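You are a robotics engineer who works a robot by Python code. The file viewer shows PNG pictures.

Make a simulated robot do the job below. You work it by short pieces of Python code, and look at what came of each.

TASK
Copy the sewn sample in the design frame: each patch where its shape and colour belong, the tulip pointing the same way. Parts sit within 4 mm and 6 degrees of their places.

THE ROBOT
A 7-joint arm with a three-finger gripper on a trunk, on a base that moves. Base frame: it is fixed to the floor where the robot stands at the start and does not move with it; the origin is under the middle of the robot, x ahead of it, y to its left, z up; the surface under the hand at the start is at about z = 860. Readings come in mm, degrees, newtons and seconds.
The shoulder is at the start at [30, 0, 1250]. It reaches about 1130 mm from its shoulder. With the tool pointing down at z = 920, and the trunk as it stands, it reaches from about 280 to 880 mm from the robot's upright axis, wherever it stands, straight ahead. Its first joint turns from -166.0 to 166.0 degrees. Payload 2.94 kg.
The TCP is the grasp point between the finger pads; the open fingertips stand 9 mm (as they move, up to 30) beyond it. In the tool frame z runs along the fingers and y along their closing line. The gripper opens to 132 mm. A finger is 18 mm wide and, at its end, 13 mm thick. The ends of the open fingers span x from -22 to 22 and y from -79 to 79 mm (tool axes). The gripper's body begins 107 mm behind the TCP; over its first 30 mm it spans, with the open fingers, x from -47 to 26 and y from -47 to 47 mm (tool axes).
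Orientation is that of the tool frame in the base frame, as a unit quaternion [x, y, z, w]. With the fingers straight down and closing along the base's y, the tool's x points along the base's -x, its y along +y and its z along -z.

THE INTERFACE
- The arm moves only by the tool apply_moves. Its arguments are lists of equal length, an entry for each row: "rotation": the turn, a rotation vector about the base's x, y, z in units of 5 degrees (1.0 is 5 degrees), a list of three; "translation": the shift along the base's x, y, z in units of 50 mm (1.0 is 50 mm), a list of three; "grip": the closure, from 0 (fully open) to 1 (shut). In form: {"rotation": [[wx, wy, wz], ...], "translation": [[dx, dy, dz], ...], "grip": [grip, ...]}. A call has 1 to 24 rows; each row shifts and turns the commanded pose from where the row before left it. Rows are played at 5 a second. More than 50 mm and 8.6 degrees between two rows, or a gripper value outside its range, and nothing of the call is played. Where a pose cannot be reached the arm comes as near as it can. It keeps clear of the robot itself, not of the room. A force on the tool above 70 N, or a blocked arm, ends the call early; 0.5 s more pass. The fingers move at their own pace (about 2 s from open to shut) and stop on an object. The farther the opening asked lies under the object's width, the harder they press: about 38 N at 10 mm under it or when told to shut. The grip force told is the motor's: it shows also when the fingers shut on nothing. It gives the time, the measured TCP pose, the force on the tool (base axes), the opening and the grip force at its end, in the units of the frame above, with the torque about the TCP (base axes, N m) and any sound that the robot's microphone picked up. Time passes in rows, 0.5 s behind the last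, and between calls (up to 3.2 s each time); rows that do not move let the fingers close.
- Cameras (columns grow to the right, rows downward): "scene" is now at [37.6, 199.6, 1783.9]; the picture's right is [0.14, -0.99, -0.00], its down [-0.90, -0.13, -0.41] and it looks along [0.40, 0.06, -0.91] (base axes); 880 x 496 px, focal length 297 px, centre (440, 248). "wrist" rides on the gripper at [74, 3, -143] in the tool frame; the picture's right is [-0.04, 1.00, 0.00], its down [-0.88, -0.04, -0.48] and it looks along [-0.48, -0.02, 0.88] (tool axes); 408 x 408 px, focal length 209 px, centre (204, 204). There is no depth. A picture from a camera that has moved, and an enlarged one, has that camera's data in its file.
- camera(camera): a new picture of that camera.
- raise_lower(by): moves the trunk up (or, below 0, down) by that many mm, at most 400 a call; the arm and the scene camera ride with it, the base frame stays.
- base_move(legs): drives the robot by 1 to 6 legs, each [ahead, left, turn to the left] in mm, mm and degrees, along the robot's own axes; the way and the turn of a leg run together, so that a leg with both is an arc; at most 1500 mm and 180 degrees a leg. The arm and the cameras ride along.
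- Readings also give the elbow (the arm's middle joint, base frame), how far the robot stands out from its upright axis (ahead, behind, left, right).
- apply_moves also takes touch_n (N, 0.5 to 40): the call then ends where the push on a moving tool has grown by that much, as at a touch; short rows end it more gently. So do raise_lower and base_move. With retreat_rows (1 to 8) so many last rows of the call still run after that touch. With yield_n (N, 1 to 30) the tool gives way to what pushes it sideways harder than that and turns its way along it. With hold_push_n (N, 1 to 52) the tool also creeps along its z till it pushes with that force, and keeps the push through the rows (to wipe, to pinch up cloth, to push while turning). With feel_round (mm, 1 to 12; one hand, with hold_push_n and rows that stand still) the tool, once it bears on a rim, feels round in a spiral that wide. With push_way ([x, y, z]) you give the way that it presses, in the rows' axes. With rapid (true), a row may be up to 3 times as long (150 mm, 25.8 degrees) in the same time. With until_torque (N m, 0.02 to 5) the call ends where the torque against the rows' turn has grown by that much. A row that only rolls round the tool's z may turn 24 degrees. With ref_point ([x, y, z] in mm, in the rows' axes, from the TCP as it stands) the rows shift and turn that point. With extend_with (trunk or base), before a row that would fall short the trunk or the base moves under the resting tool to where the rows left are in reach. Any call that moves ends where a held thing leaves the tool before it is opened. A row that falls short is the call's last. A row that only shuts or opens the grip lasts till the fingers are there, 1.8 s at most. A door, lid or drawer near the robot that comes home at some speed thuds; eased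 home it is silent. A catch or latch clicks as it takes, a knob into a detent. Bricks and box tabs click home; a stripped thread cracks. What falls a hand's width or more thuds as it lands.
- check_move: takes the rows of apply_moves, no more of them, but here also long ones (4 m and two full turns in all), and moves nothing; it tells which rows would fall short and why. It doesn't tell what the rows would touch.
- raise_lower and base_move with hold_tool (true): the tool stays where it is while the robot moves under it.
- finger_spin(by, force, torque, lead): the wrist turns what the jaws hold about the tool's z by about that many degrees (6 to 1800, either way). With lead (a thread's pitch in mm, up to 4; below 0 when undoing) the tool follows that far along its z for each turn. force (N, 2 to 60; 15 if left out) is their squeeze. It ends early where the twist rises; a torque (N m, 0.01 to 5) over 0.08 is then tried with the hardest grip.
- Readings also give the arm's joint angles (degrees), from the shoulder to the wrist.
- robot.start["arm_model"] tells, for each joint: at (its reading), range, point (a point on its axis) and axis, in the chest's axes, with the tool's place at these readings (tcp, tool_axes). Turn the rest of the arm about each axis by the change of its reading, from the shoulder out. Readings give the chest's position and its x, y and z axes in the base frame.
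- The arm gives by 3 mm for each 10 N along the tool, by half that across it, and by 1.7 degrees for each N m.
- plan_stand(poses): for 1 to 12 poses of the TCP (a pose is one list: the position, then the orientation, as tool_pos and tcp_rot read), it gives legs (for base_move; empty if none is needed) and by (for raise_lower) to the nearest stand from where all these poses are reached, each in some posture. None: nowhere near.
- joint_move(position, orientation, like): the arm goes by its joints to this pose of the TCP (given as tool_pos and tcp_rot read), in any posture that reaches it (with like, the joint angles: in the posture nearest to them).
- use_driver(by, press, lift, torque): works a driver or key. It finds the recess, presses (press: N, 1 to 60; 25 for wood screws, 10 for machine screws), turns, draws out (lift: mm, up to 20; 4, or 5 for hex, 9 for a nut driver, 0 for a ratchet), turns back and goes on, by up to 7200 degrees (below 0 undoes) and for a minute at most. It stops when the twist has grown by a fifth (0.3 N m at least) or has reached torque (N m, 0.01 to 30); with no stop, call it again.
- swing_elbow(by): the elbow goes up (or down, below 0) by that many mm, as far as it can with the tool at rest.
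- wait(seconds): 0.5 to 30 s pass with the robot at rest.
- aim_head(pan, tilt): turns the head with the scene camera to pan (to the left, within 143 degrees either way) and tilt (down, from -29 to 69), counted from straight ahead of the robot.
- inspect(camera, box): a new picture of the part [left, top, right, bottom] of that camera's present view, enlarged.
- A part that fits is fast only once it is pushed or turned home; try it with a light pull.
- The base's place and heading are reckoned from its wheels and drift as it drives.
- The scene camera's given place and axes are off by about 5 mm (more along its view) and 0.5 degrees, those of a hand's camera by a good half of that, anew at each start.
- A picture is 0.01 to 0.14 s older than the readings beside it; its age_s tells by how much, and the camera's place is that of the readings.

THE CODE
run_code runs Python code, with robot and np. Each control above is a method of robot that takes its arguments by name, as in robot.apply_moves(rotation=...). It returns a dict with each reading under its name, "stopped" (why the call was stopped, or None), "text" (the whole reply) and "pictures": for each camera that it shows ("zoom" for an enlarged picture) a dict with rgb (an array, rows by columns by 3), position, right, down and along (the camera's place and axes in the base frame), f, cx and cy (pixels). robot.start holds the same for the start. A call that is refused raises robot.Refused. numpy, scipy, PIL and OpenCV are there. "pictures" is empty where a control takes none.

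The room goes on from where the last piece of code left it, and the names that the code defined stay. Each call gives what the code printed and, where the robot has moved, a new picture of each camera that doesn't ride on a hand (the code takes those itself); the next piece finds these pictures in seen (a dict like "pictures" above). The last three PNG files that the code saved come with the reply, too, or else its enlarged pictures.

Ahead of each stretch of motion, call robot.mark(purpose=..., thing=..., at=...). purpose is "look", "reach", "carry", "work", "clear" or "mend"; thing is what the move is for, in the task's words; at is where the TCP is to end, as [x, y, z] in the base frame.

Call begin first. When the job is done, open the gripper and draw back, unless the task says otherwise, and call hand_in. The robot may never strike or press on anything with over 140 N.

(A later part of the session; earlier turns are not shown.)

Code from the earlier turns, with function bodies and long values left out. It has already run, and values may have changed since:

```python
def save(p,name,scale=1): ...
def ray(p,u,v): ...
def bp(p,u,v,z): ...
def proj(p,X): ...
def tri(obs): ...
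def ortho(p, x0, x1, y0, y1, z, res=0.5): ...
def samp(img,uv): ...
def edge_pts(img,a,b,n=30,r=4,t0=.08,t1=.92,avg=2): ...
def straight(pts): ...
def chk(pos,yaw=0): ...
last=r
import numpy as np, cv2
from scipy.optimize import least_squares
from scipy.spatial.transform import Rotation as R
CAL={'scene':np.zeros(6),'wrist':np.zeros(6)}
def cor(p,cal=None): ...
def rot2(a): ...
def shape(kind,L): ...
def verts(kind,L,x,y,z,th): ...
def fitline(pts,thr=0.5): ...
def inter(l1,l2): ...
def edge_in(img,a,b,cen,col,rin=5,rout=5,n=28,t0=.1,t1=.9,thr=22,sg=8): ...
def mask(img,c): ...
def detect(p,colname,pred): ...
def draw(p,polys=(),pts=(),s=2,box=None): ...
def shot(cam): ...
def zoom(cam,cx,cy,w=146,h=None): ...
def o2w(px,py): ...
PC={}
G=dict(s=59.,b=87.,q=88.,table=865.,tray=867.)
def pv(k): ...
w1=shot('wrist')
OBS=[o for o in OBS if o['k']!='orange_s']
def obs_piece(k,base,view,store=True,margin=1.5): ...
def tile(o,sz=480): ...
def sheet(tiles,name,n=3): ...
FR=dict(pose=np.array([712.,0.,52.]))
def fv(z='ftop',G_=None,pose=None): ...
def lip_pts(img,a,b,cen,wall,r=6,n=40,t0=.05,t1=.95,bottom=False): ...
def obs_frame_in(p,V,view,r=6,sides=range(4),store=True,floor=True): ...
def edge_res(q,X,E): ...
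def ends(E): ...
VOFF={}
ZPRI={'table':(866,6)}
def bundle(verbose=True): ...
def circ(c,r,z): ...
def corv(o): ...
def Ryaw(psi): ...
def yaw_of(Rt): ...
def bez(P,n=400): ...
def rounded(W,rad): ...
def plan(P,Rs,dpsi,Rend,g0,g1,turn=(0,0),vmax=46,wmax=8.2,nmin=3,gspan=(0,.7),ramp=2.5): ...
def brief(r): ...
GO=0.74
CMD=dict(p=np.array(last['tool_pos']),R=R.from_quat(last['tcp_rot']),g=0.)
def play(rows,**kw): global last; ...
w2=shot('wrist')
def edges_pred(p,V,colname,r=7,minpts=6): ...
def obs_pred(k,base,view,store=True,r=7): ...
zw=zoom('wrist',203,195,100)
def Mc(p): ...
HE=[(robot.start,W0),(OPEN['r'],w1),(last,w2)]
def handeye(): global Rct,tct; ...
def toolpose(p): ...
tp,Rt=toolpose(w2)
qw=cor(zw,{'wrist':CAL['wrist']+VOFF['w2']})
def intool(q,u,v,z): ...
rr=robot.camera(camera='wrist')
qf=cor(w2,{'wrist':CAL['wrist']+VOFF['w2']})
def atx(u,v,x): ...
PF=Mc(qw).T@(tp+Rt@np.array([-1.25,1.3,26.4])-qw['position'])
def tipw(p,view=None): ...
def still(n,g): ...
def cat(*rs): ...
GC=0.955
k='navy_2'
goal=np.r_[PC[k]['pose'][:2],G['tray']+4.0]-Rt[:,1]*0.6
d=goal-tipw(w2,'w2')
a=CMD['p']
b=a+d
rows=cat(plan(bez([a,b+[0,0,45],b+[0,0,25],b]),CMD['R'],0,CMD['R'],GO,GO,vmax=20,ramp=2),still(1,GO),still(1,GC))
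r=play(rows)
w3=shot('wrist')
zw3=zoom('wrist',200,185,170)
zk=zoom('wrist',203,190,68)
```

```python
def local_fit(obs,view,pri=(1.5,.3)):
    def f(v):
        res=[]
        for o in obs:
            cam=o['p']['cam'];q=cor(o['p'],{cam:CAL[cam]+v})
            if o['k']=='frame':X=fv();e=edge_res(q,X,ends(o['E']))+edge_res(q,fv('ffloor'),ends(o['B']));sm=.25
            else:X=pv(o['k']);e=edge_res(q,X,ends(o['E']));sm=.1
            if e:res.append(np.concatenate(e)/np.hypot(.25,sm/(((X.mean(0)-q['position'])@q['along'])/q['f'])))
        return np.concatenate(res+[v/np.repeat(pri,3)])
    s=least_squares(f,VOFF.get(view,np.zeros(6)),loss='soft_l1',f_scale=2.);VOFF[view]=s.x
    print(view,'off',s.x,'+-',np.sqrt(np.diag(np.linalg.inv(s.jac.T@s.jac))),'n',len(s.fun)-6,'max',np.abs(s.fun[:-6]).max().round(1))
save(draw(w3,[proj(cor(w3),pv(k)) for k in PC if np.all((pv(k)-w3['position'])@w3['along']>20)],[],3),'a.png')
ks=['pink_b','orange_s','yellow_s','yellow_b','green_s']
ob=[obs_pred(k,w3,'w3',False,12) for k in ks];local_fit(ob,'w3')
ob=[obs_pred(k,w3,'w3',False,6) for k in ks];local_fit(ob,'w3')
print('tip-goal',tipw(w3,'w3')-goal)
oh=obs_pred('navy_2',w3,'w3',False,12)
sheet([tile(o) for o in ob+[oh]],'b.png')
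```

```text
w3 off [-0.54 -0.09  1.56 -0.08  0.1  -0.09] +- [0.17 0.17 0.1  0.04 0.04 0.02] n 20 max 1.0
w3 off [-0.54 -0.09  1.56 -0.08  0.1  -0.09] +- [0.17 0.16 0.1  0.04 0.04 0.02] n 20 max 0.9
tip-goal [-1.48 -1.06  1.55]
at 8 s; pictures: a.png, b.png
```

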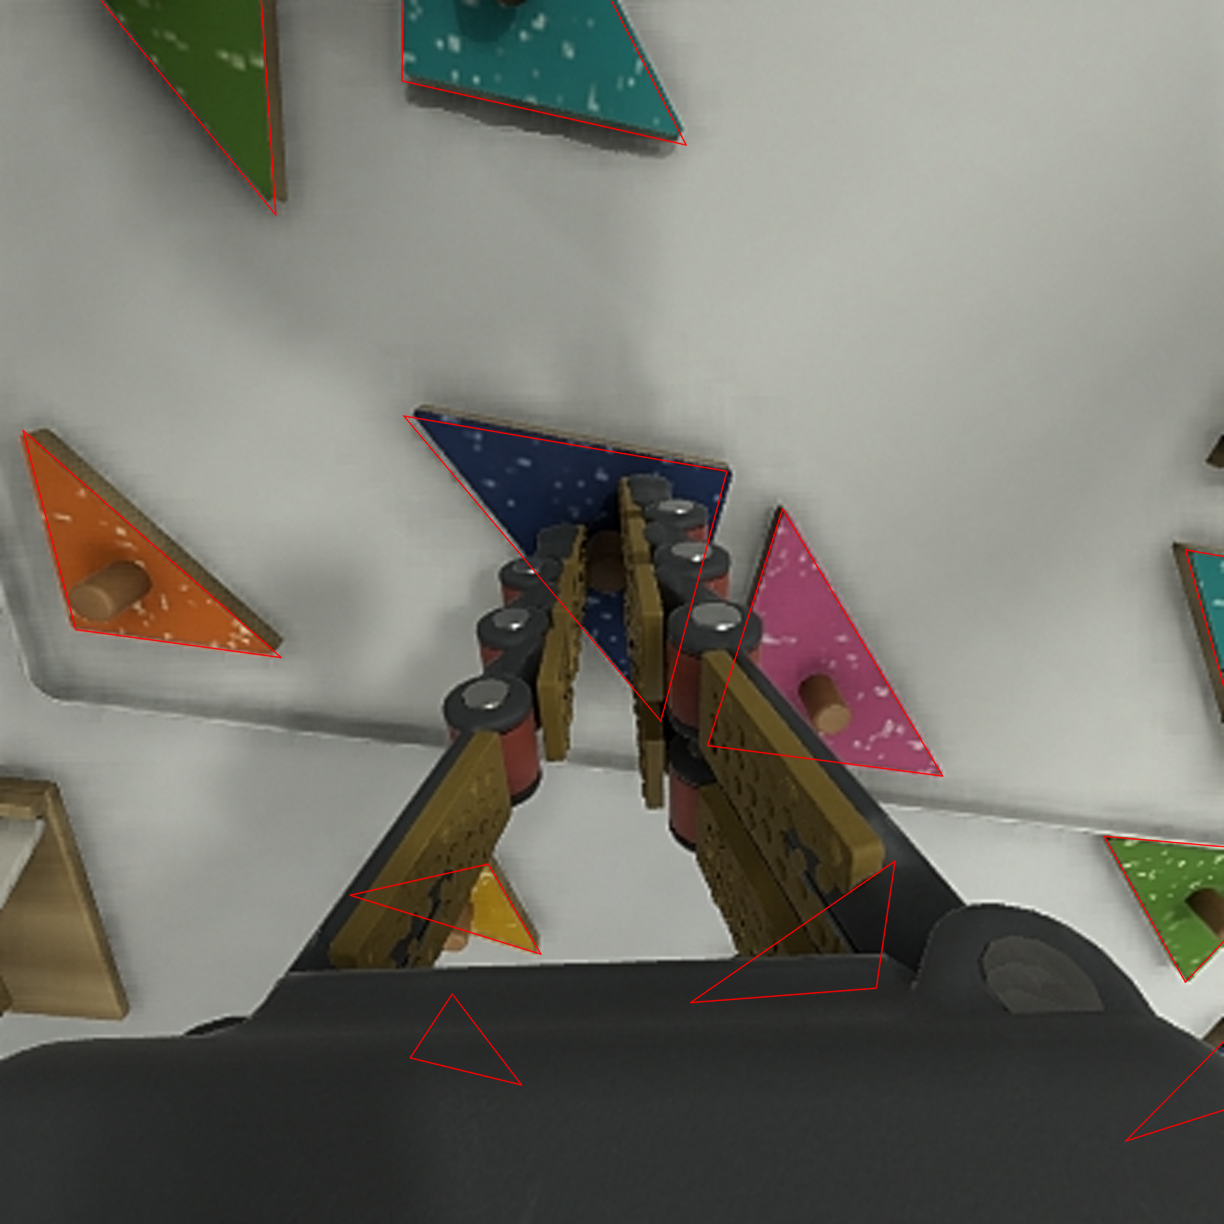

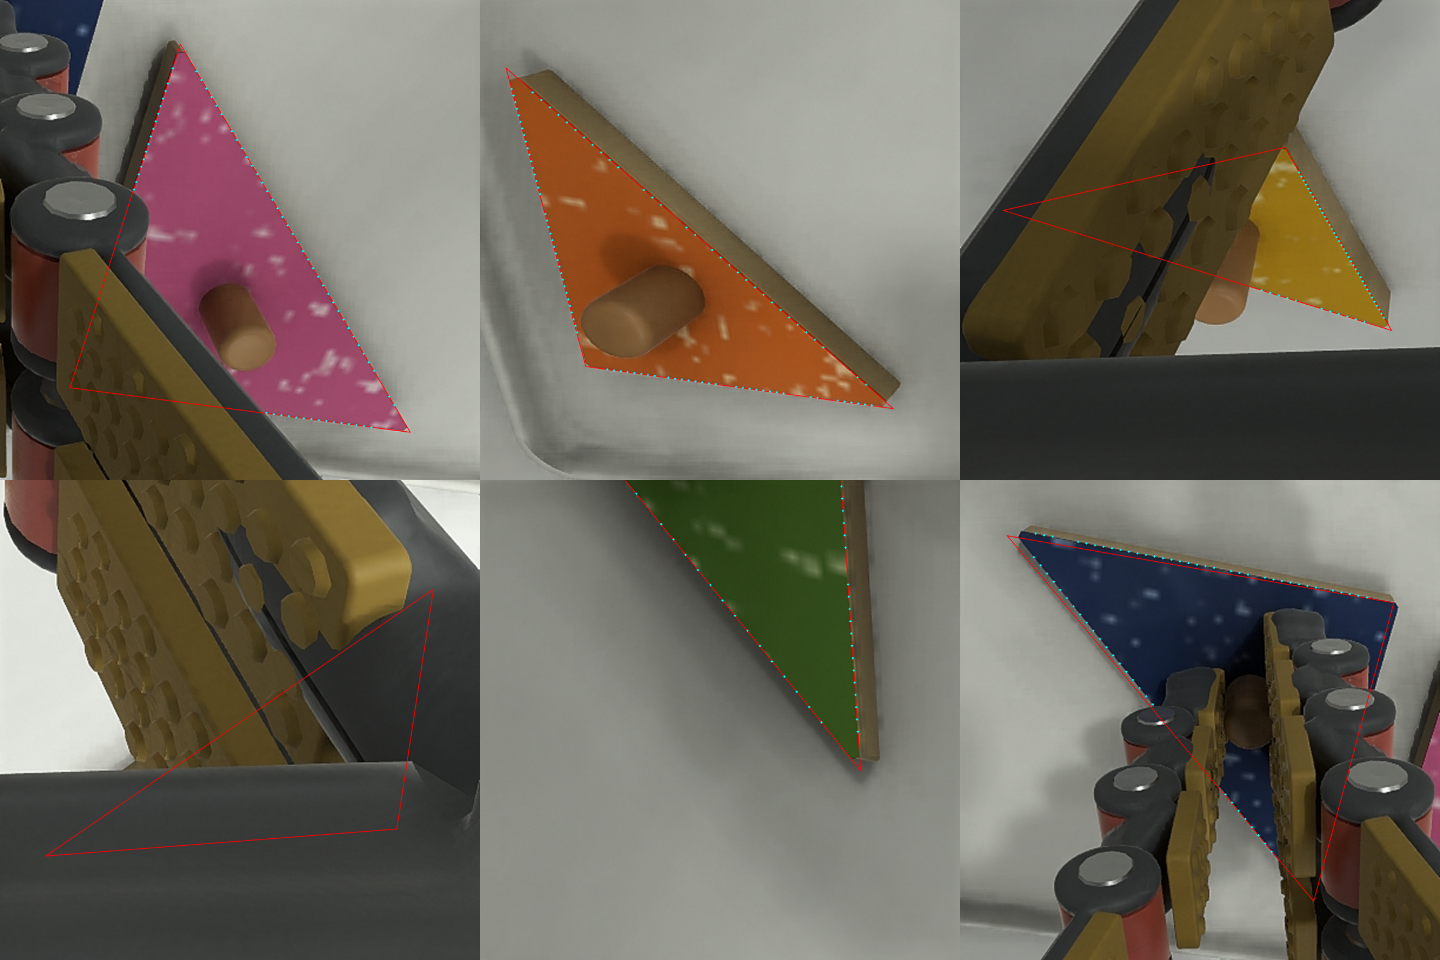

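```python
import inspect as _i
def edges_pred(p,V,colname,r=7,minpts=6,n=60,ang=.06):
    img=p['rgb'];m=np.zeros(img.shape[:2],np.uint8);cv2.fillPoly(m,[np.round(V).astype(np.int32)],1)
    m&=mask(img,colname);Z=np.zeros((0,2))
    if m.sum()<150:return [Z]*len(V)
    col=np.median(img[m>0],0);E=[]
    for k in range(len(V)):
        a,b=V[k],V[(k+1)%len(V)]
        pts=np.vstack([edge_in(img,a,b,V.mean(0),col,rin=rr,rout=r,n=n,t0=.04,t1=.96) for rr in ([r] if r<8 else [r,5])])
        d0=(b-a)/np.linalg.norm(b-a);pts=pts[np.argsort(pts@d0)]
        if len(pts):pts=pts[np.r_[True,np.diff(pts@d0)>.01]]
        if len(pts)<minpts-2:E.append(Z);continue
        c,d,mm=fitline(pts)
        pts=edge_in(img,c+d*((a-c)@d),c+d*((b-c)@d),V.mean(0),col,rin=4,rout=4,n=n,t0=.04,t1=.96)
        if len(pts)<minpts:E.append(Z);continue
        c,d,mm=fitline(pts)
        E.append(pts[mm] if mm.sum()>=minpts and abs(d[0]*d0[1]-d[1]*d0[0])<ang else Z)
    return E
def bundle(verbose=True):
    keys=list(PC);gk=list(G);views=sorted({o['view'] for o in OBS})
    for o in OBS:
        o['E2']=ends(o['E'])
        if 'B' in o:o['B2']=ends(o['B'])
    x0=np.r_[CAL['scene'],CAL['wrist'],FR['pose'],[G[k] for k in gk],np.concatenate([PC[k]['pose'] for k in keys]),np.concatenate([VOFF.get(v,np.zeros(6)) for v in views])]
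    def un(x):
        g=dict(zip(gk,x[15:15+len(gk)]));i=15+len(gk)
        return dict(scene=x[:6],wrist=x[6:12]),x[12:15],g,dict(zip(keys,x[i:i+3*len(keys)].reshape(-1,3))),dict(zip(views,x[i+3*len(keys):].reshape(-1,6)))
    def f(x,det=False):
        cal,fp,g,pp,vo=un(x);res=[];Q={}
        for o in OBS:
            cam=o['p']['cam']
            if o['view'] not in Q:Q[o['view']]=cor(o['p'],{cam:cal[cam]+vo[o['view']]})
            q=Q[o['view']];q['f'],q['cx'],q['cy']=o['p']['f'],o['p']['cx'],o['p']['cy']
            if o['k']=='frame':
                X=fv('ftop',g,fp);e=edge_res(q,X,o['E2'])+edge_res(q,fv('ffloor',g,fp),o['B2']);sm=.25
            else:
                a=PC[o['k']];P=pp[o['k']];X=verts(a['kind'],g[a['kind']],P[0],P[1],g[a['on']],P[2]);e=edge_res(q,X,o['E2']);sm=.08
            if not e: res.append(np.zeros(1));continue
            mmpx=((X.mean(0)-q['position'])@q['along'])/q['f']
            res.append(np.concatenate(e)/np.hypot(.25,sm/mmpx))
        if det:return res
        res+=[cal['scene']/[5,5,8,.5,.5,.5],cal['wrist']/[3,3,5,.3,.3,.3]]+[v/([.7,.7,.7,.1,.1,.1] if n[0]=='w' else [.3,.3,.3,.05,.05,.05]) for n,v in vo.items()]
        res.append([(g[k]-m)/s for k,(m,s) in ZPRI.items()])
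        c=cal['wrist'];res.append((np.array([74.1,3.1,-143])+Rct@(c[:3]+R.from_rotvec(np.radians(c[3:])).apply(PF)))[:2]/.4)
        return np.concatenate(res)
    s=least_squares(f,x0,loss='soft_l1',f_scale=2.,x_scale='jac',max_nfev=12)
    cal,fp,g,pp,vo=un(s.x);sd=un(np.sqrt(np.diag(np.linalg.pinv(s.jac.T@s.jac))))
    CAL.update(cal);FR['pose']=fp;G.update(g);VOFF.update(vo)
    for k in keys:PC[k]['pose']=pp[k];PC[k]['sd']=sd[3][k]
    if verbose:
        rr=f(s.x,True);print('rms',np.sqrt(np.mean(np.concatenate(rr)**2)).round(2),'worst',sorted([(float(np.abs(r).max().round(1)),o['k'],o['view']) for r,o in zip(rr,OBS)])[-4:])
        for c in cal:print(c,cal[c],'+-',sd[0][c])
        print('frame',fp,'+-',sd[1]);print({k:(round(float(g[k]),2),round(float(sd[2][k]),2)) for k in g})
for k in ['pink_b','orange_s','yellow_s','green_s','teal_s2','green_b']:obs_pred(k,w3,'w3',True,6)
bundle();print(VOFF)
def Tcam(p,view):
    q=cor(p,{p['cam']:CAL[p['cam']]+VOFF.get(view,0)});T=np.eye(4);T[:3,:3]=Mc(q);T[:3,3]=q['position'];return T
def Tpose(x,y,z,th,tx=0,ty=0):
    T=np.eye(4);T[:3,:3]=(R.from_rotvec(np.radians([tx,ty,0]))*R.from_euler('z',th,degrees=True)).as_matrix();T[:3,3]=x,y,z;return T
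def unT(T):
    n=T[:3,2];return np.r_[T[:3,3],np.degrees([np.arctan2(T[1,0],T[0,0]),-n[1],n[0]])]
def Tverts(kind,T): return verts(kind,G[kind],0,0,0,0)@T[:3,:3].T+T[:3,3]
def fit6(obs,kind,x0,sig):
    def f(x):
        X=Tverts(kind,Tpose(*x));res=[]
        for o in obs:
            q=corv(o);e=edge_res(q,X,ends(o['E']))
            if e:res.append(np.concatenate(e)/np.hypot(.25,.08/(((X.mean(0)-q['position'])@q['along'])/q['f'])))
        return np.concatenate(res+[(x-x0)/sig])
    s=least_squares(f,x0,loss='soft_l1',f_scale=2.)
    print('fit',s.x,'+-',np.sqrt(np.diag(np.linalg.inv(s.jac.T@s.jac))),'d',s.x-x0,'n',len(s.fun)-6,'max',np.abs(s.fun[:-6]).max().round(1));return s.x
oh=obs_pred('navy_2',w3,'w3',False,12);print([len(e) for e in oh['E']])
P=PC['navy_2']['pose'];x=fit6([oh],'b',np.r_[P[:2],G['tray'],P[2],0,0],[5,5,.3,5,.3,.3])
HOLD=dict(k='navy_2',T=np.linalg.inv(Tcam(w3,'w3'))@Tpose(*x))
print('in tool, from tips',Rct@(HOLD['T'][:3,3]-PF))
save(tile(oh,816),'a.png')
```

```text
rms 0.51 worst [(1.1, 'orange_s', 'w1'), (1.6, 'teal_s1', 'w2'), (1.8, 'orange_s', 'w2'), (4.4, 'green_b', 'w3')]
scene [ 0.6  -0.56 -1.4  -0.48  0.2   0.07] +- [1.43 1.68 3.44 0.06 0.08 0.14]
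wrist [1.34 1.59 5.   0.05 0.16 0.23] +- [0.42 1.61 2.95 0.07 0.09 0.14]
frame [700.58  -0.27  51.6 ] +- [1.17 0.97 0.17]
{'s': (62.22, 0.15), 'b': (88.63, 0.22), 'q': (89.41, 0.24), 'table': (867.81, 3.43), 'tray': (871.85, 3.42), 'fi': (181.43, 0.5), 'ftop': (880.82, 3.47), 'ffloor': (874.64, 3.48)}
{'s1': array([ 0.  ,  0.03, -0.04,  0.  ,  0.  ,  0.  ]), 'w1': array([ 0.09,  0.05,  0.18, -0.01, -0.1 ,  0.01]), 'w2': array([ 0.21, -0.07, -0.81,  0.05,  0.07,  0.07]), 's2': array([ 0.  , -0.03,  0.04, -0.01,  0.  ,  0.  ]), 'w3': array([-0.15, -0.02,  0.59, -0.03,  0.05, -0.06])}
[50, 40, 16]
fit [451.47 323.19 872.5  176.53  -0.04  -0.05] +- [0.09 0.13 0.28 0.14 0.29 0.29] d [-0.99  0.07  0.65 -1.02 -0.04 -0.05] n 6 max 1.0
in tool, from tips [-0.95  0.74  4.4 ]
at 8 s; pictures: a.png
```

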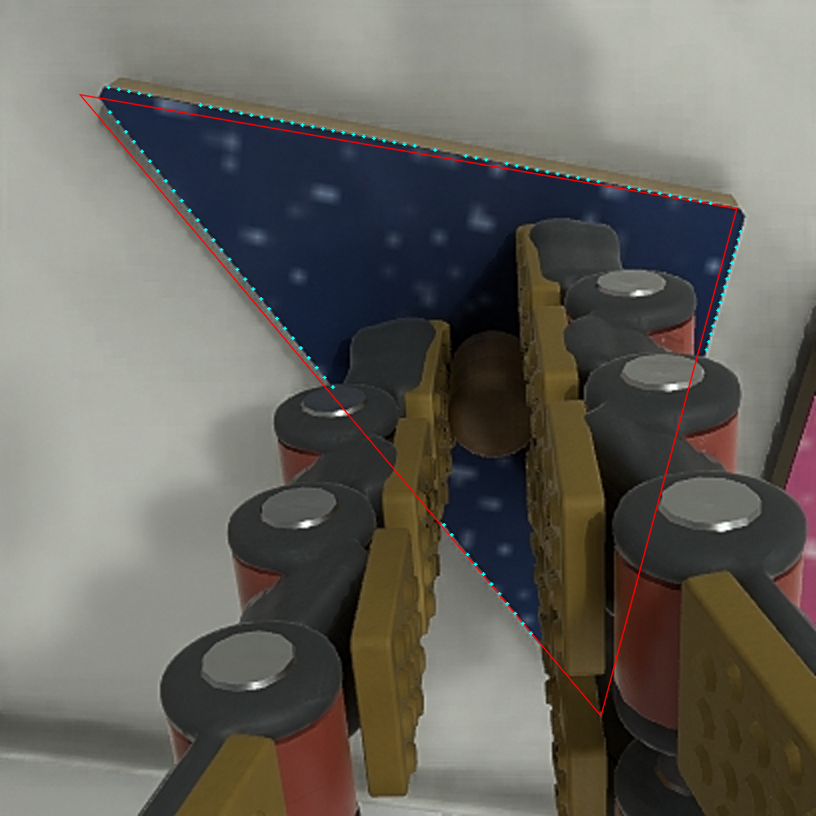

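```python
OBS=[o for o in OBS if (o['k'],o['view'])!=('green_b','w3')]
bundle()
TCT=np.array([74.1,3.1,-143.])
def Ttc():
    c=CAL['wrist'];T=np.eye(4);T[:3,:3]=Rct@R.from_rotvec(np.radians(c[3:])).as_matrix();T[:3,3]=TCT+Rct@c[:3];return T
def Ttool(p,view): return Tcam(p,view)@np.linalg.inv(Ttc())
for p,v,ps in ((w1,'w1',0),(w2,'w2',55),(w3,'w3',55)):
    T=Ttool(p,v);print(v,T[:3,3],np.degrees((R.from_matrix(T[:3,:3])*Ryaw(ps).inv()).as_rotvec()))
print(CMD['p'])
SLOT={'navy_2':45,'navy_1':-45,'green_b':135,'yellow_b':-135,'pink_s':0,'teal_s1':-90,'teal_s2':90,'yellow_s':180,'tulip':0}
def target(k,gap=0.3,dz=0):
    """gap: to the frame's wall (corner: both legs; small: the apex)"""
    kind=PC[k]['kind'];a=FR['pose'][2]+SLOT[k]
    rad={'b':(G['fi']/2-gap-G['b']/3)*np.sqrt(2),'s':G['fi']/2-gap-G['s']/np.sqrt(2)*2/3,'q':0}[kind]
    return np.r_[FR['pose'][:2]+rot2(a)@[rad,0],G['ffloor']+6+dz,a]
def tool_for(x): return Tpose(*x)@np.linalg.inv(Ttc()@HOLD['T'])
Tg=tool_for(target('navy_2',3.5,13));b=Tg[:3,3];Rg=R.from_matrix(Tg[:3,:3]);print(b,yaw_of(Rg),Tg[:3,2]*57.3)
a=CMD['p'];ZC=965
P=rounded([a,np.r_[a[:2],ZC],np.r_[b[:2],ZC],b],[(40,110),(110,30)])
rows=plan(P,CMD['R'],yaw_of(Rg)-yaw_of(CMD['R']),Ryaw(yaw_of(Rg)),GC,GC,turn=(35,15),vmax=40,ramp=3)
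print(np.c_[np.array(rows['translation'])*50,np.array(rows['rotation'])*5],robot.check_move(**rows)['text'])
```

```text
rms 0.41 worst [(0.9, 'orange_s', 'w3'), (1.1, 'orange_s', 'w1'), (1.6, 'teal_s1', 'w2'), (1.7, 'orange_s', 'w2')]
scene [ 0.66 -0.51 -1.55 -0.47  0.19  0.07] +- [1.43 1.68 3.45 0.06 0.08 0.14]
wrist [1.31 1.6  5.   0.06 0.16 0.23] +- [0.43 1.61 2.95 0.07 0.09 0.14]
frame [700.63  -0.29  51.6 ] +- [1.17 0.97 0.17]
{'s': (62.23, 0.15), 'b': (88.65, 0.22), 'q': (89.44, 0.24), 'table': (867.75, 3.43), 'tray': (871.79, 3.42), 'fi': (181.46, 0.5), 'ftop': (880.77, 3.47), 'ffloor': (874.58, 3.48)}
w1 [ 550.12   -9.5  1198.11] [-0.15  0.13 -0.08]
w2 [448.84 322.26 964.73] [-0.02  0.01 -0.39]
w3 [451.71 321.83 903.49] [0.36 0.23 0.09]
[453.66 323.21 901.95]
[689.92  80.24 924.55] -24.83074994213466 [  0.34   0.32 -57.3 ]
[[  0.     0.     6.62   0.     0.     0.  ]
 [  0.16  -0.16  19.86  -0.     0.    -0.05]
 [ 13.6  -13.99  23.26  -0.     0.    -5.23]
 [ 23.91 -24.59   9.72  -0.     0.    -8.15]
 [ 24.83 -25.54   3.21  -0.     0.    -8.15]
 [ 24.94 -25.65   0.38  -0.     0.    -8.15]
 [ 24.94 -25.65   0.    -0.     0.    -8.15]
 [ 24.94 -25.65   0.    -0.     0.    -8.15]
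 [ 24.94 -25.65  -0.01  -0.     0.    -8.15]
 [ 24.93 -25.64  -1.19  -0.     0.    -8.15]
 [ 24.72 -25.43  -4.52  -0.     0.    -8.15]
 [ 19.24 -19.79 -10.82  -0.     0.    -6.79]
 [  5.09  -5.23 -17.28  -0.     0.    -2.54]
 [  0.     0.    -6.62  -0.     0.    -0.05]] every row is in reach
at 8 s; pictures: scene
```

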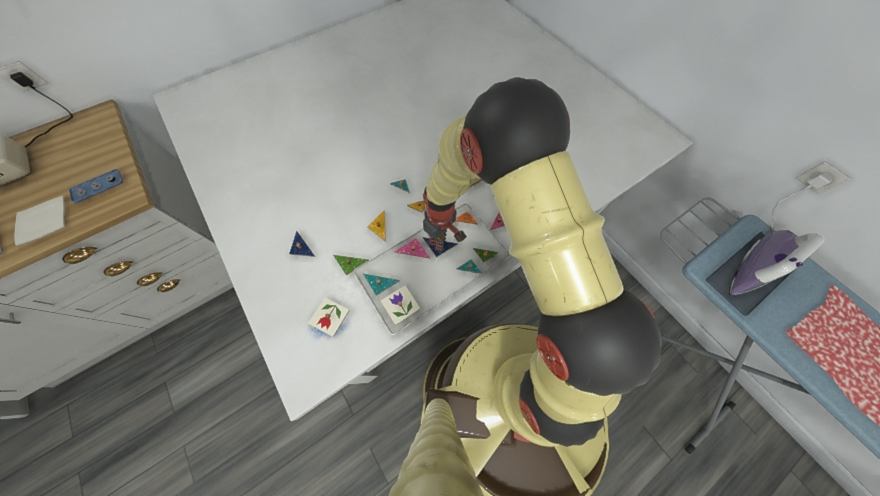

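```python
robot.mark(purpose='carry',thing='large navy patch, to the top-left corner of the design frame',at=tool_for(target('navy_2'))[:3,3].round(1).tolist())
r=play(rows);PC['navy_2']['gone']=True
w4=shot('wrist');s4=shot('scene');HE.append((r,w4))
def overlay(p,view=None,s=3,extra=()):
    q=cor(p,{p['cam']:CAL[p['cam']]+VOFF.get(view,0)})
    Xs=[pv(k) for k in PC if not PC[k].get('gone')]+[fv()]+list(extra)
    return draw(p,[proj(q,X) for X in Xs if np.all((X-q['position'])@q['along']>20)],[],s)
def held(p,view): return Tverts(PC[HOLD['k']]['kind'],Tcam(p,view)@HOLD['T'])
save(overlay(w4,'w4',3,[held(w4,'w4')]),'a.png')
fs=zoom('scene',530,195);save(overlay(fs,None,1.5,[held(w4,'w4')]),'b.png')
```

```text
t 10.8 pos [687.7, 77.9, 928.9] rot [0.216, 0.976, 0.001, -0.001] yaw -24.96 F [-0.3, 0.2, 0.5] w 5.3 gf 0.1 stopped stopped in row 14: the held thing left the tool; the commanded pose is now the measured one
   meas-cmd [-2.22 -2.34  4.35] [ 0.14  0.09 -0.13]
at 11 s; pictures: scene, a.png, b.png
```

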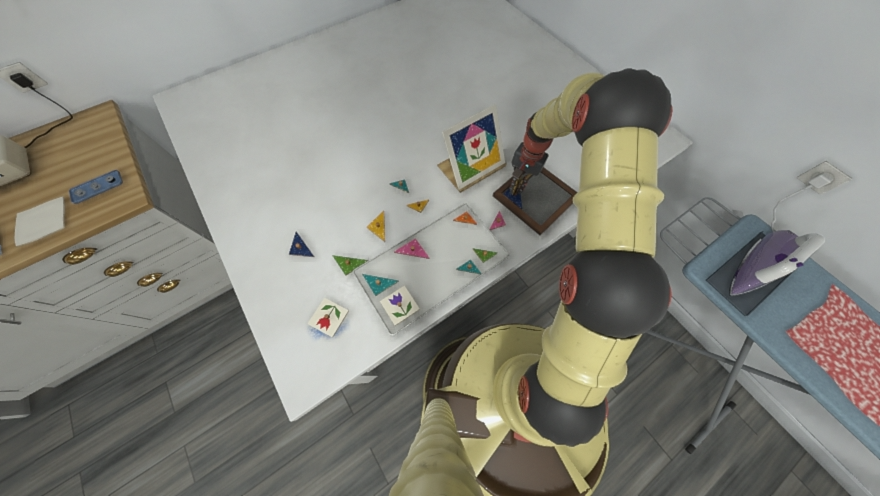

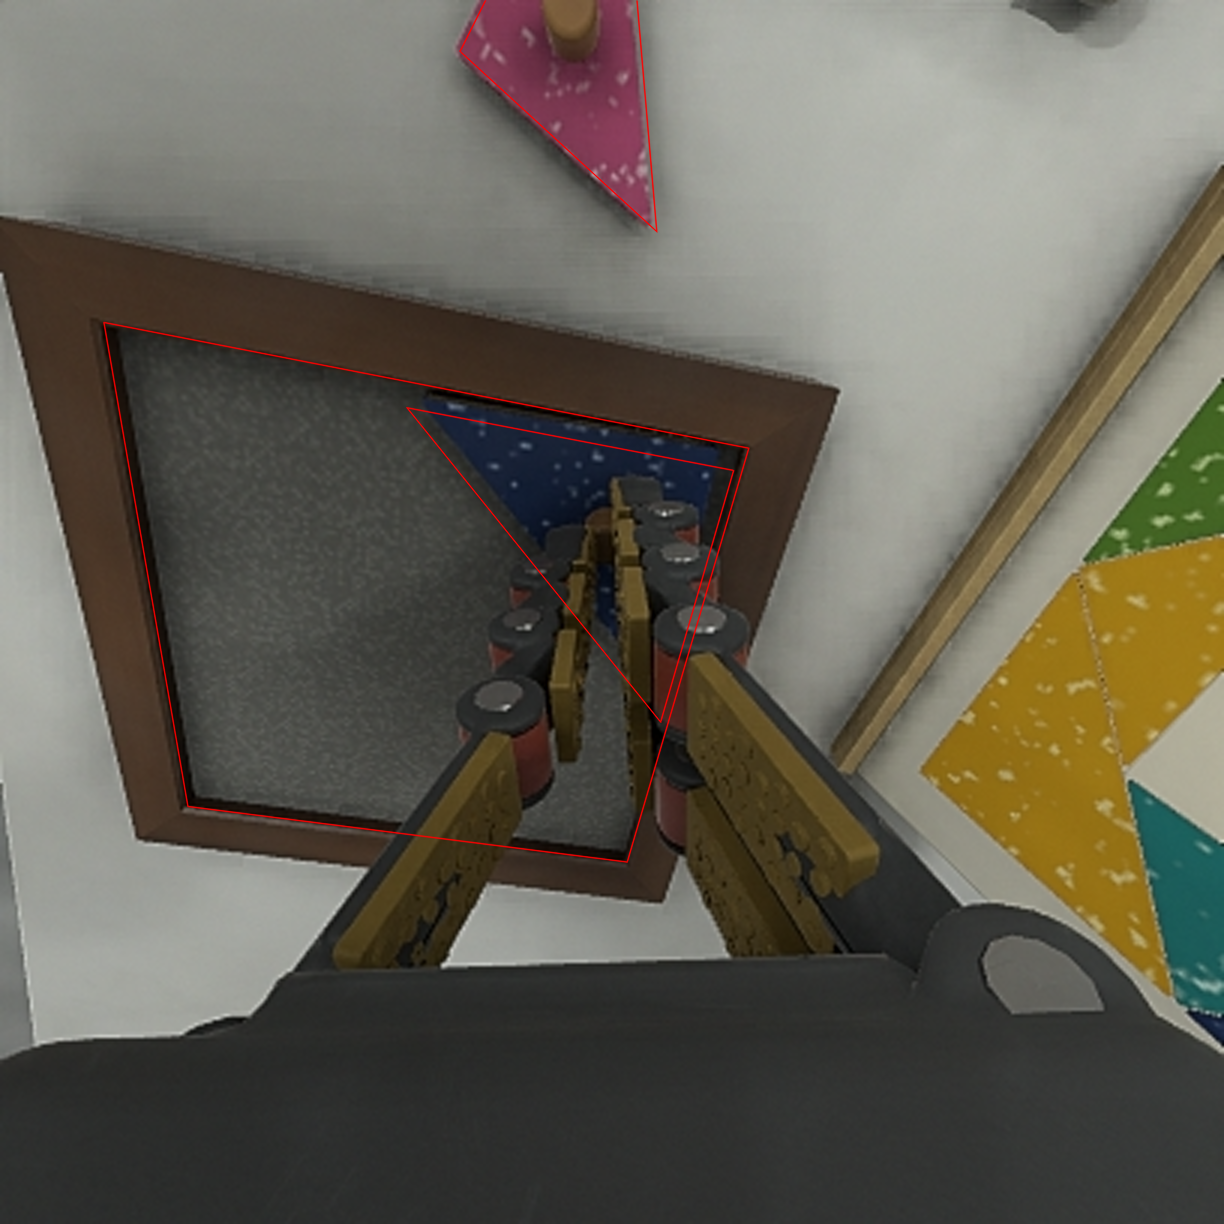

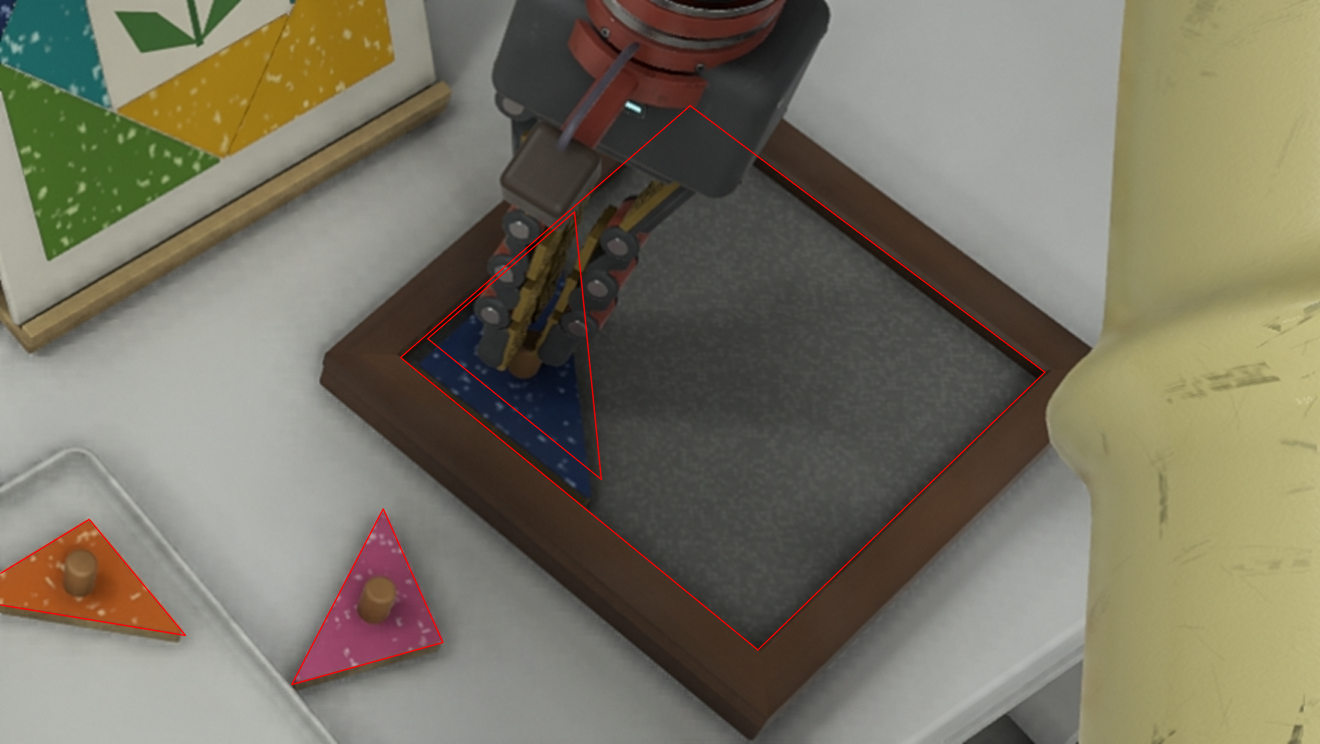

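```python
print(last['text'])
def resync():
    CMD['p']=np.array(last['tool_pos']);CMD['R']=R.from_quat(last['tcp_rot'])
resync()
def obs_frame(base,view,store=True,r=6,sides=range(4),floor=True,nseg=2):
    cam=base['cam'];cal={cam:CAL[cam]+VOFF.get(view,0)};X=fv();out=[]
    if cam=='scene':
        p=zoom('scene',*proj(cor(base,cal),X).mean(0));return [obs_frame_in(p,proj(cor(p,cal),X),view,r,sides,store,floor)]
    for k in sides:
        for j in range(nseg):
            t=np.linspace(j/nseg,(j+1)/nseg,20)[:,None];uv=proj(cor(base,cal),X[k]*(1-t)+X[(k+1)%4]*t)
            uv=uv[(uv.min(1)>0)&(uv[:,0]<408)&(uv[:,1]<325)]
            if len(uv)<5:continue
            p=zoom('wrist',*(uv.min(0)+uv.max(0))/2,min(408,max(100,1.1*np.ptp(uv,axis=0).max())))
            out.append(obs_frame_in(p,proj(cor(p,cal),X),view,r,[k],store,floor))
    return out
def tile(o,sz=480):
    p=o['p'];V=o['V'];c=(V.min(0)+V.max(0))/2;pts=o['E']+o.get('B',[]);pl=[] if o['k']=='frame' else [V]
    if p['cam']=='wrist':return cv2.resize(draw(p,pl,pts,2),(sz,sz))
    h=max(100,np.ptp(V,axis=0).max()*.6)
    return cv2.resize(draw(p,pl,pts,2,[c[0]-h,c[1]-h,c[0]+h,c[1]+h]),(sz,sz))
ob=obs_frame(w4,'w4',False,8)+[obs_pred('pink_s',w4,'w4',False,12)];local_fit(ob,'w4')
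ob=obs_frame(w4,'w4',True,4)+[obs_pred('pink_s',w4,'w4',True,6)];local_fit(ob,'w4')
ob2=obs_frame(s4,'s4',True,4)+[obs_pred(k,s4,'s4') for k in ('pink_s','orange_s','teal_s1','navy_1','teal_s2')]
bundle();print(VOFF)
G['placed']=G['ffloor']+6
t=target('navy_2',3.5);PC['navy_2a']=dict(PC['navy_2'],on='placed',pose=np.r_[t[0]-2,t[1]-2,t[3]],gone=False)
oh=obs_pred('navy_2a',w4,'w4',False,14)
P=PC['navy_2a']['pose'];x=fit6([oh],'b',np.r_[P[:2],G['placed'],P[2],0,0],[5,5,.5,5,.3,.3]);PC['navy_2a']['pose']=x[[0,1,3]]
oh=obs_pred('navy_2a',w4,'w4',False,6);os_=obs_pred('navy_2a',s4,'s4',False,4)
x=fit6([oh],'b',np.r_[P[:2],G['placed'],P[2],0,0],[5,5,.5,5,.3,.3]);print(target('navy_2'))
sheet([tile(o) for o in ob+ob2[:1]+[oh,os_]],'a.png',4)
save(zoom('wrist',203,185,68),'b.png',2.5)
```

```text
clock: 10.8
tool_pos: [687.7, 77.9, 928.9]
tcp_rot: [0.216, 0.976, 0.001, -0.001]
wrist_force: [-0.3, 0.2, 0.5]
wrist_torque: [0.0, 0.01, -0.01]
gripper_width: 5.3
finger_force: 0.1
joint angles: [-1.2, 35.7, 27.3, 78.1, 0.3, 38.5, 25.8]
elbow: [388.3, 70.1, 1499.0]
joints allow a turn about the tool's z of: [140.0, -190.0]
trunk travel left (down, up): [-314.0, 226.0]
robot x, y, heading: [10.8, 63.4, -0.0]
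stands out: [730.0, 278.0, 284.0, 270.0]
chest position: [17.7, 64.5, 1250.4]
chest axes: [[1.0, -0.001, -0.006], [0.001, 1.0, -0.0012], [0.006, 0.0012, 1.0]]
head pan, tilt: [8.2, 65.7]
stopped in row 14: the held thing left the tool; the commanded pose is now the measured one
w4 off [ 1.75 -0.6   0.4  -0.1  -0.26  0.1 ] +- [0.45 0.32 0.19 0.07 0.1  0.09] n 24 max 7.3
w4 off [ 1.7  -0.5   0.4  -0.07 -0.2   0.05] +- [0.46 0.32 0.19 0.07 0.1  0.09] n 24 max 1.0
rms 0.39 worst [(1.0, 'navy_1', 's4'), (1.0, 'orange_s', 'w1'), (1.7, 'teal_s1', 'w2'), (1.8, 'orange_s', 'w2')]
scene [ 0.55 -0.3  -1.06 -0.46  0.22  0.14] +- [1.3  1.64 3.35 0.06 0.07 0.12]
wrist [1.46 1.48 4.82 0.05 0.11 0.31] +- [0.38 1.6  2.93 0.06 0.08 0.12]
frame [700.26  -0.84  51.52] +- [0.83 0.75 0.14]
{'s': (62.18, 0.13), 'b': (88.59, 0.19), 'q': (89.36, 0.21), 'table': (868.16, 3.39), 'tray': (872.18, 3.38), 'fi': (181.46, 0.4), 'ftop': (880.68, 3.39), 'ffloor': (874.39, 3.4)}
{'s1': array([-0.  ,  0.05, -0.09,  0.  ,  0.  ,  0.  ]), 'w1': array([-0.05, -0.15, -0.03,  0.01, -0.11, -0.02]), 'w2': array([ 0.11, -0.15, -0.93,  0.05,  0.07,  0.05]), 's2': array([ 0.  , -0.01, -0.01, -0.  ,  0.  ,  0.  ]), 'w3': array([-0.34,  0.02,  0.41, -0.02,  0.07, -0.06]), 'w4': array([ 0.47, -0.19,  0.21,  0.  , -0.02,  0.06]), 's4': array([ 0.  , -0.04,  0.1 , -0.  , -0.  , -0.  ])}
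fit [687.58  78.39 881.86  97.71  -0.04   0.03] +- [0.13 0.08 0.32 0.15 0.3  0.29] d [-1.41  0.16  1.47  1.19 -0.04  0.03] n 6 max 0.6
fit [687.58  78.39 881.88  97.7   -0.05   0.04] +- [0.13 0.09 0.32 0.14 0.3  0.29] d [-1.41  0.16  1.49  1.17 -0.05  0.04] n 6 max 0.6
[690.47  84.72 880.39  96.52]
at 11 s; pictures: a.png, b.png
```

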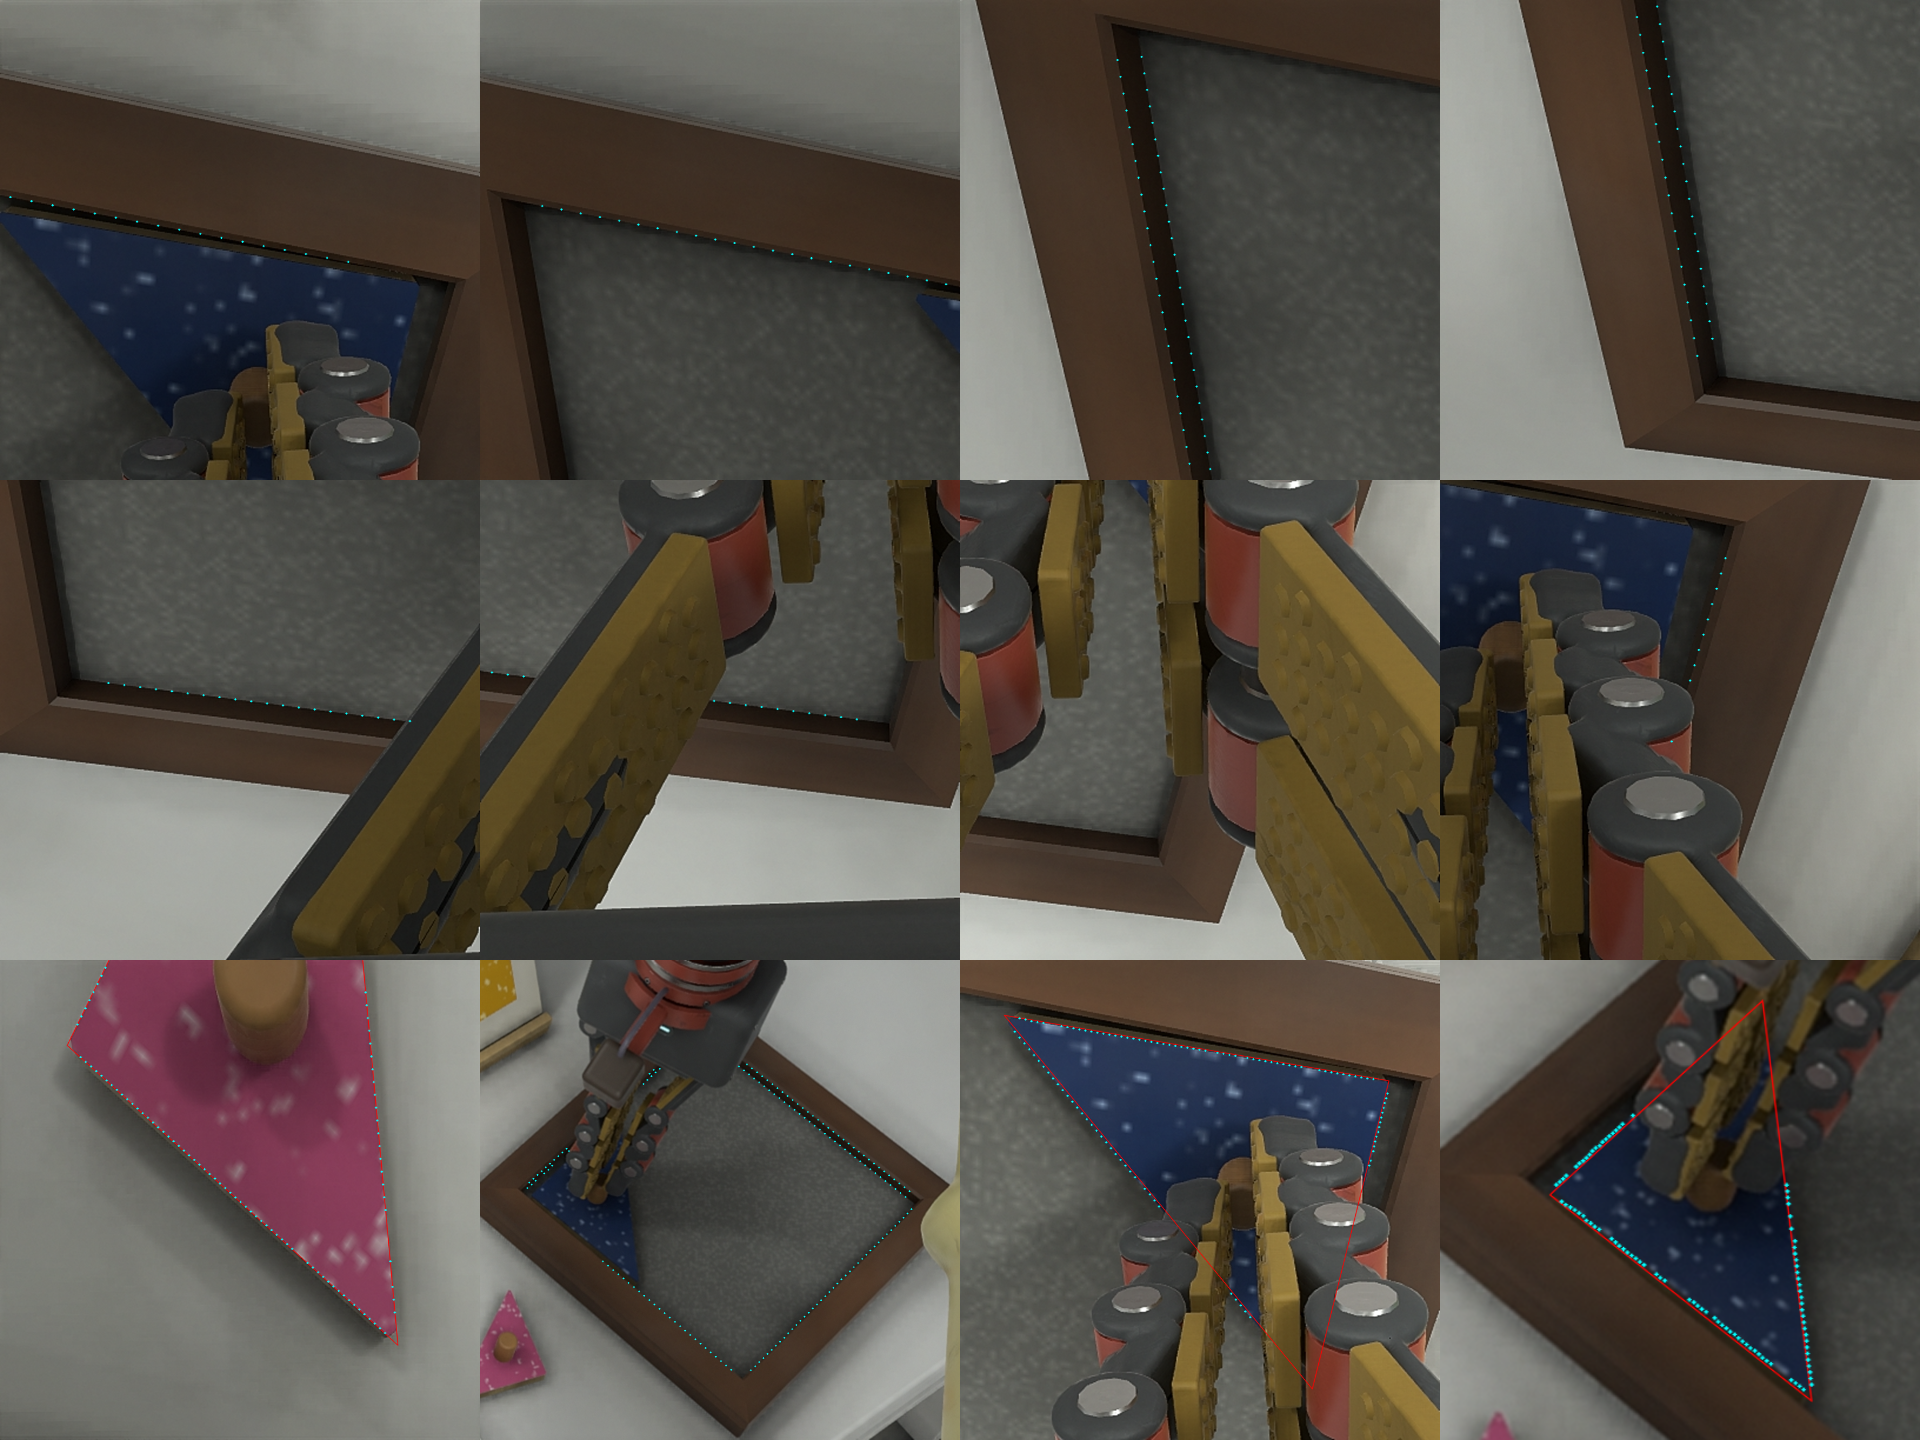

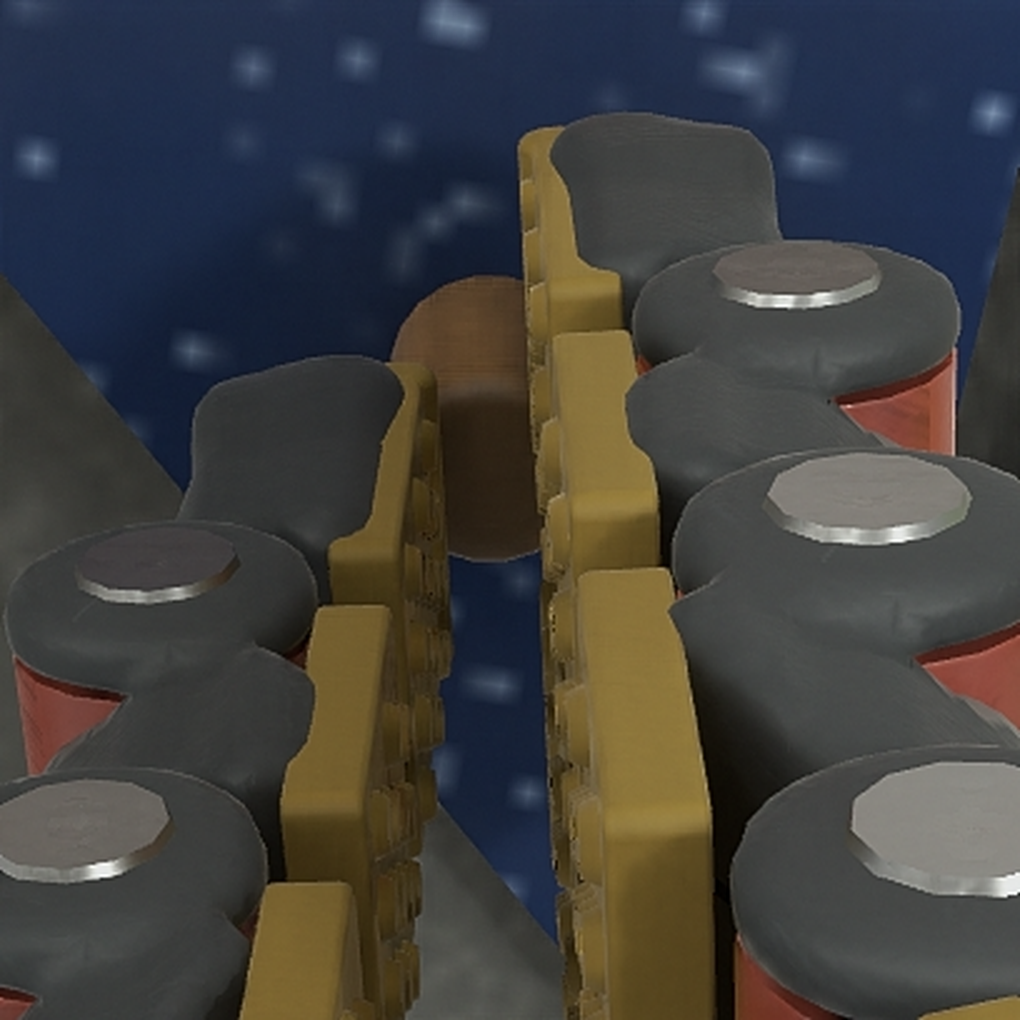

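```python
os_['E'][0]=np.zeros((0,2));OBS+=[oh,os_]
bundle();print(PC['navy_2a']['pose'],target('navy_2'))
T=Ttool(w4,'w4');print(T[:3,3],tipw(w4,'w4'),np.degrees((R.from_matrix(T[:3,:3])*Ryaw(-25).inv()).as_rotvec()))
zk4=zoom('wrist',203,185,68);q=cor(zk4,{'wrist':CAL['wrist']+VOFF['w4']});c=PC['navy_2a']['pose'];z=G['placed']
A=draw(zk4,[proj(q,circ(c,6,z)),proj(q,circ(c,6,z+15))],[],2)
q=cor(zk,{'wrist':CAL['wrist']+VOFF['w3']});c=(Tcam(w3,'w3')@HOLD['T'])[:3,3]
B=draw(zk,[proj(q,circ(c,6,c[2])),proj(q,circ(c,6,c[2]+15))],[],2)
save(np.hstack([A,B]),'a.png')
for o in (oh,os_):print([e.round(2) for e in edge_res(corv(o),pv('navy_2a'),ends(o['E']))])
```

```text
rms 0.4 worst [(1.0, 'green_s', 's1'), (1.1, 'navy_1', 's4'), (1.7, 'teal_s1', 'w2'), (1.8, 'orange_s', 'w2')]
scene [ 0.39 -0.27 -0.98 -0.46  0.23  0.15] +- [1.3  1.64 3.35 0.06 0.07 0.12]
wrist [1.48 1.49 4.8  0.05 0.11 0.31] +- [0.38 1.6  2.93 0.06 0.08 0.12]
frame [700.3   -0.91  51.53] +- [0.83 0.75 0.14]
{'s': (62.18, 0.13), 'b': (88.57, 0.19), 'q': (89.34, 0.21), 'table': (868.17, 3.39), 'tray': (872.19, 3.38), 'fi': (181.51, 0.4), 'ftop': (880.57, 3.39), 'ffloor': (874.29, 3.4), 'placed': (882.48, 3.4)}
[687.46  78.52  97.76] [690.5   84.7  880.29  96.53]
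[687.81  78.18 928.78] [687.65  78.4  902.33] [ 0.18 -0.03  0.01]
[array([-0.08,  0.03]), array([-0.02, -0.01]), array([-0.19, -0.23])]
[array([ 0.01, -0.07]), array([0.24, 0.24])]
at 11 s; pictures: a.png
```

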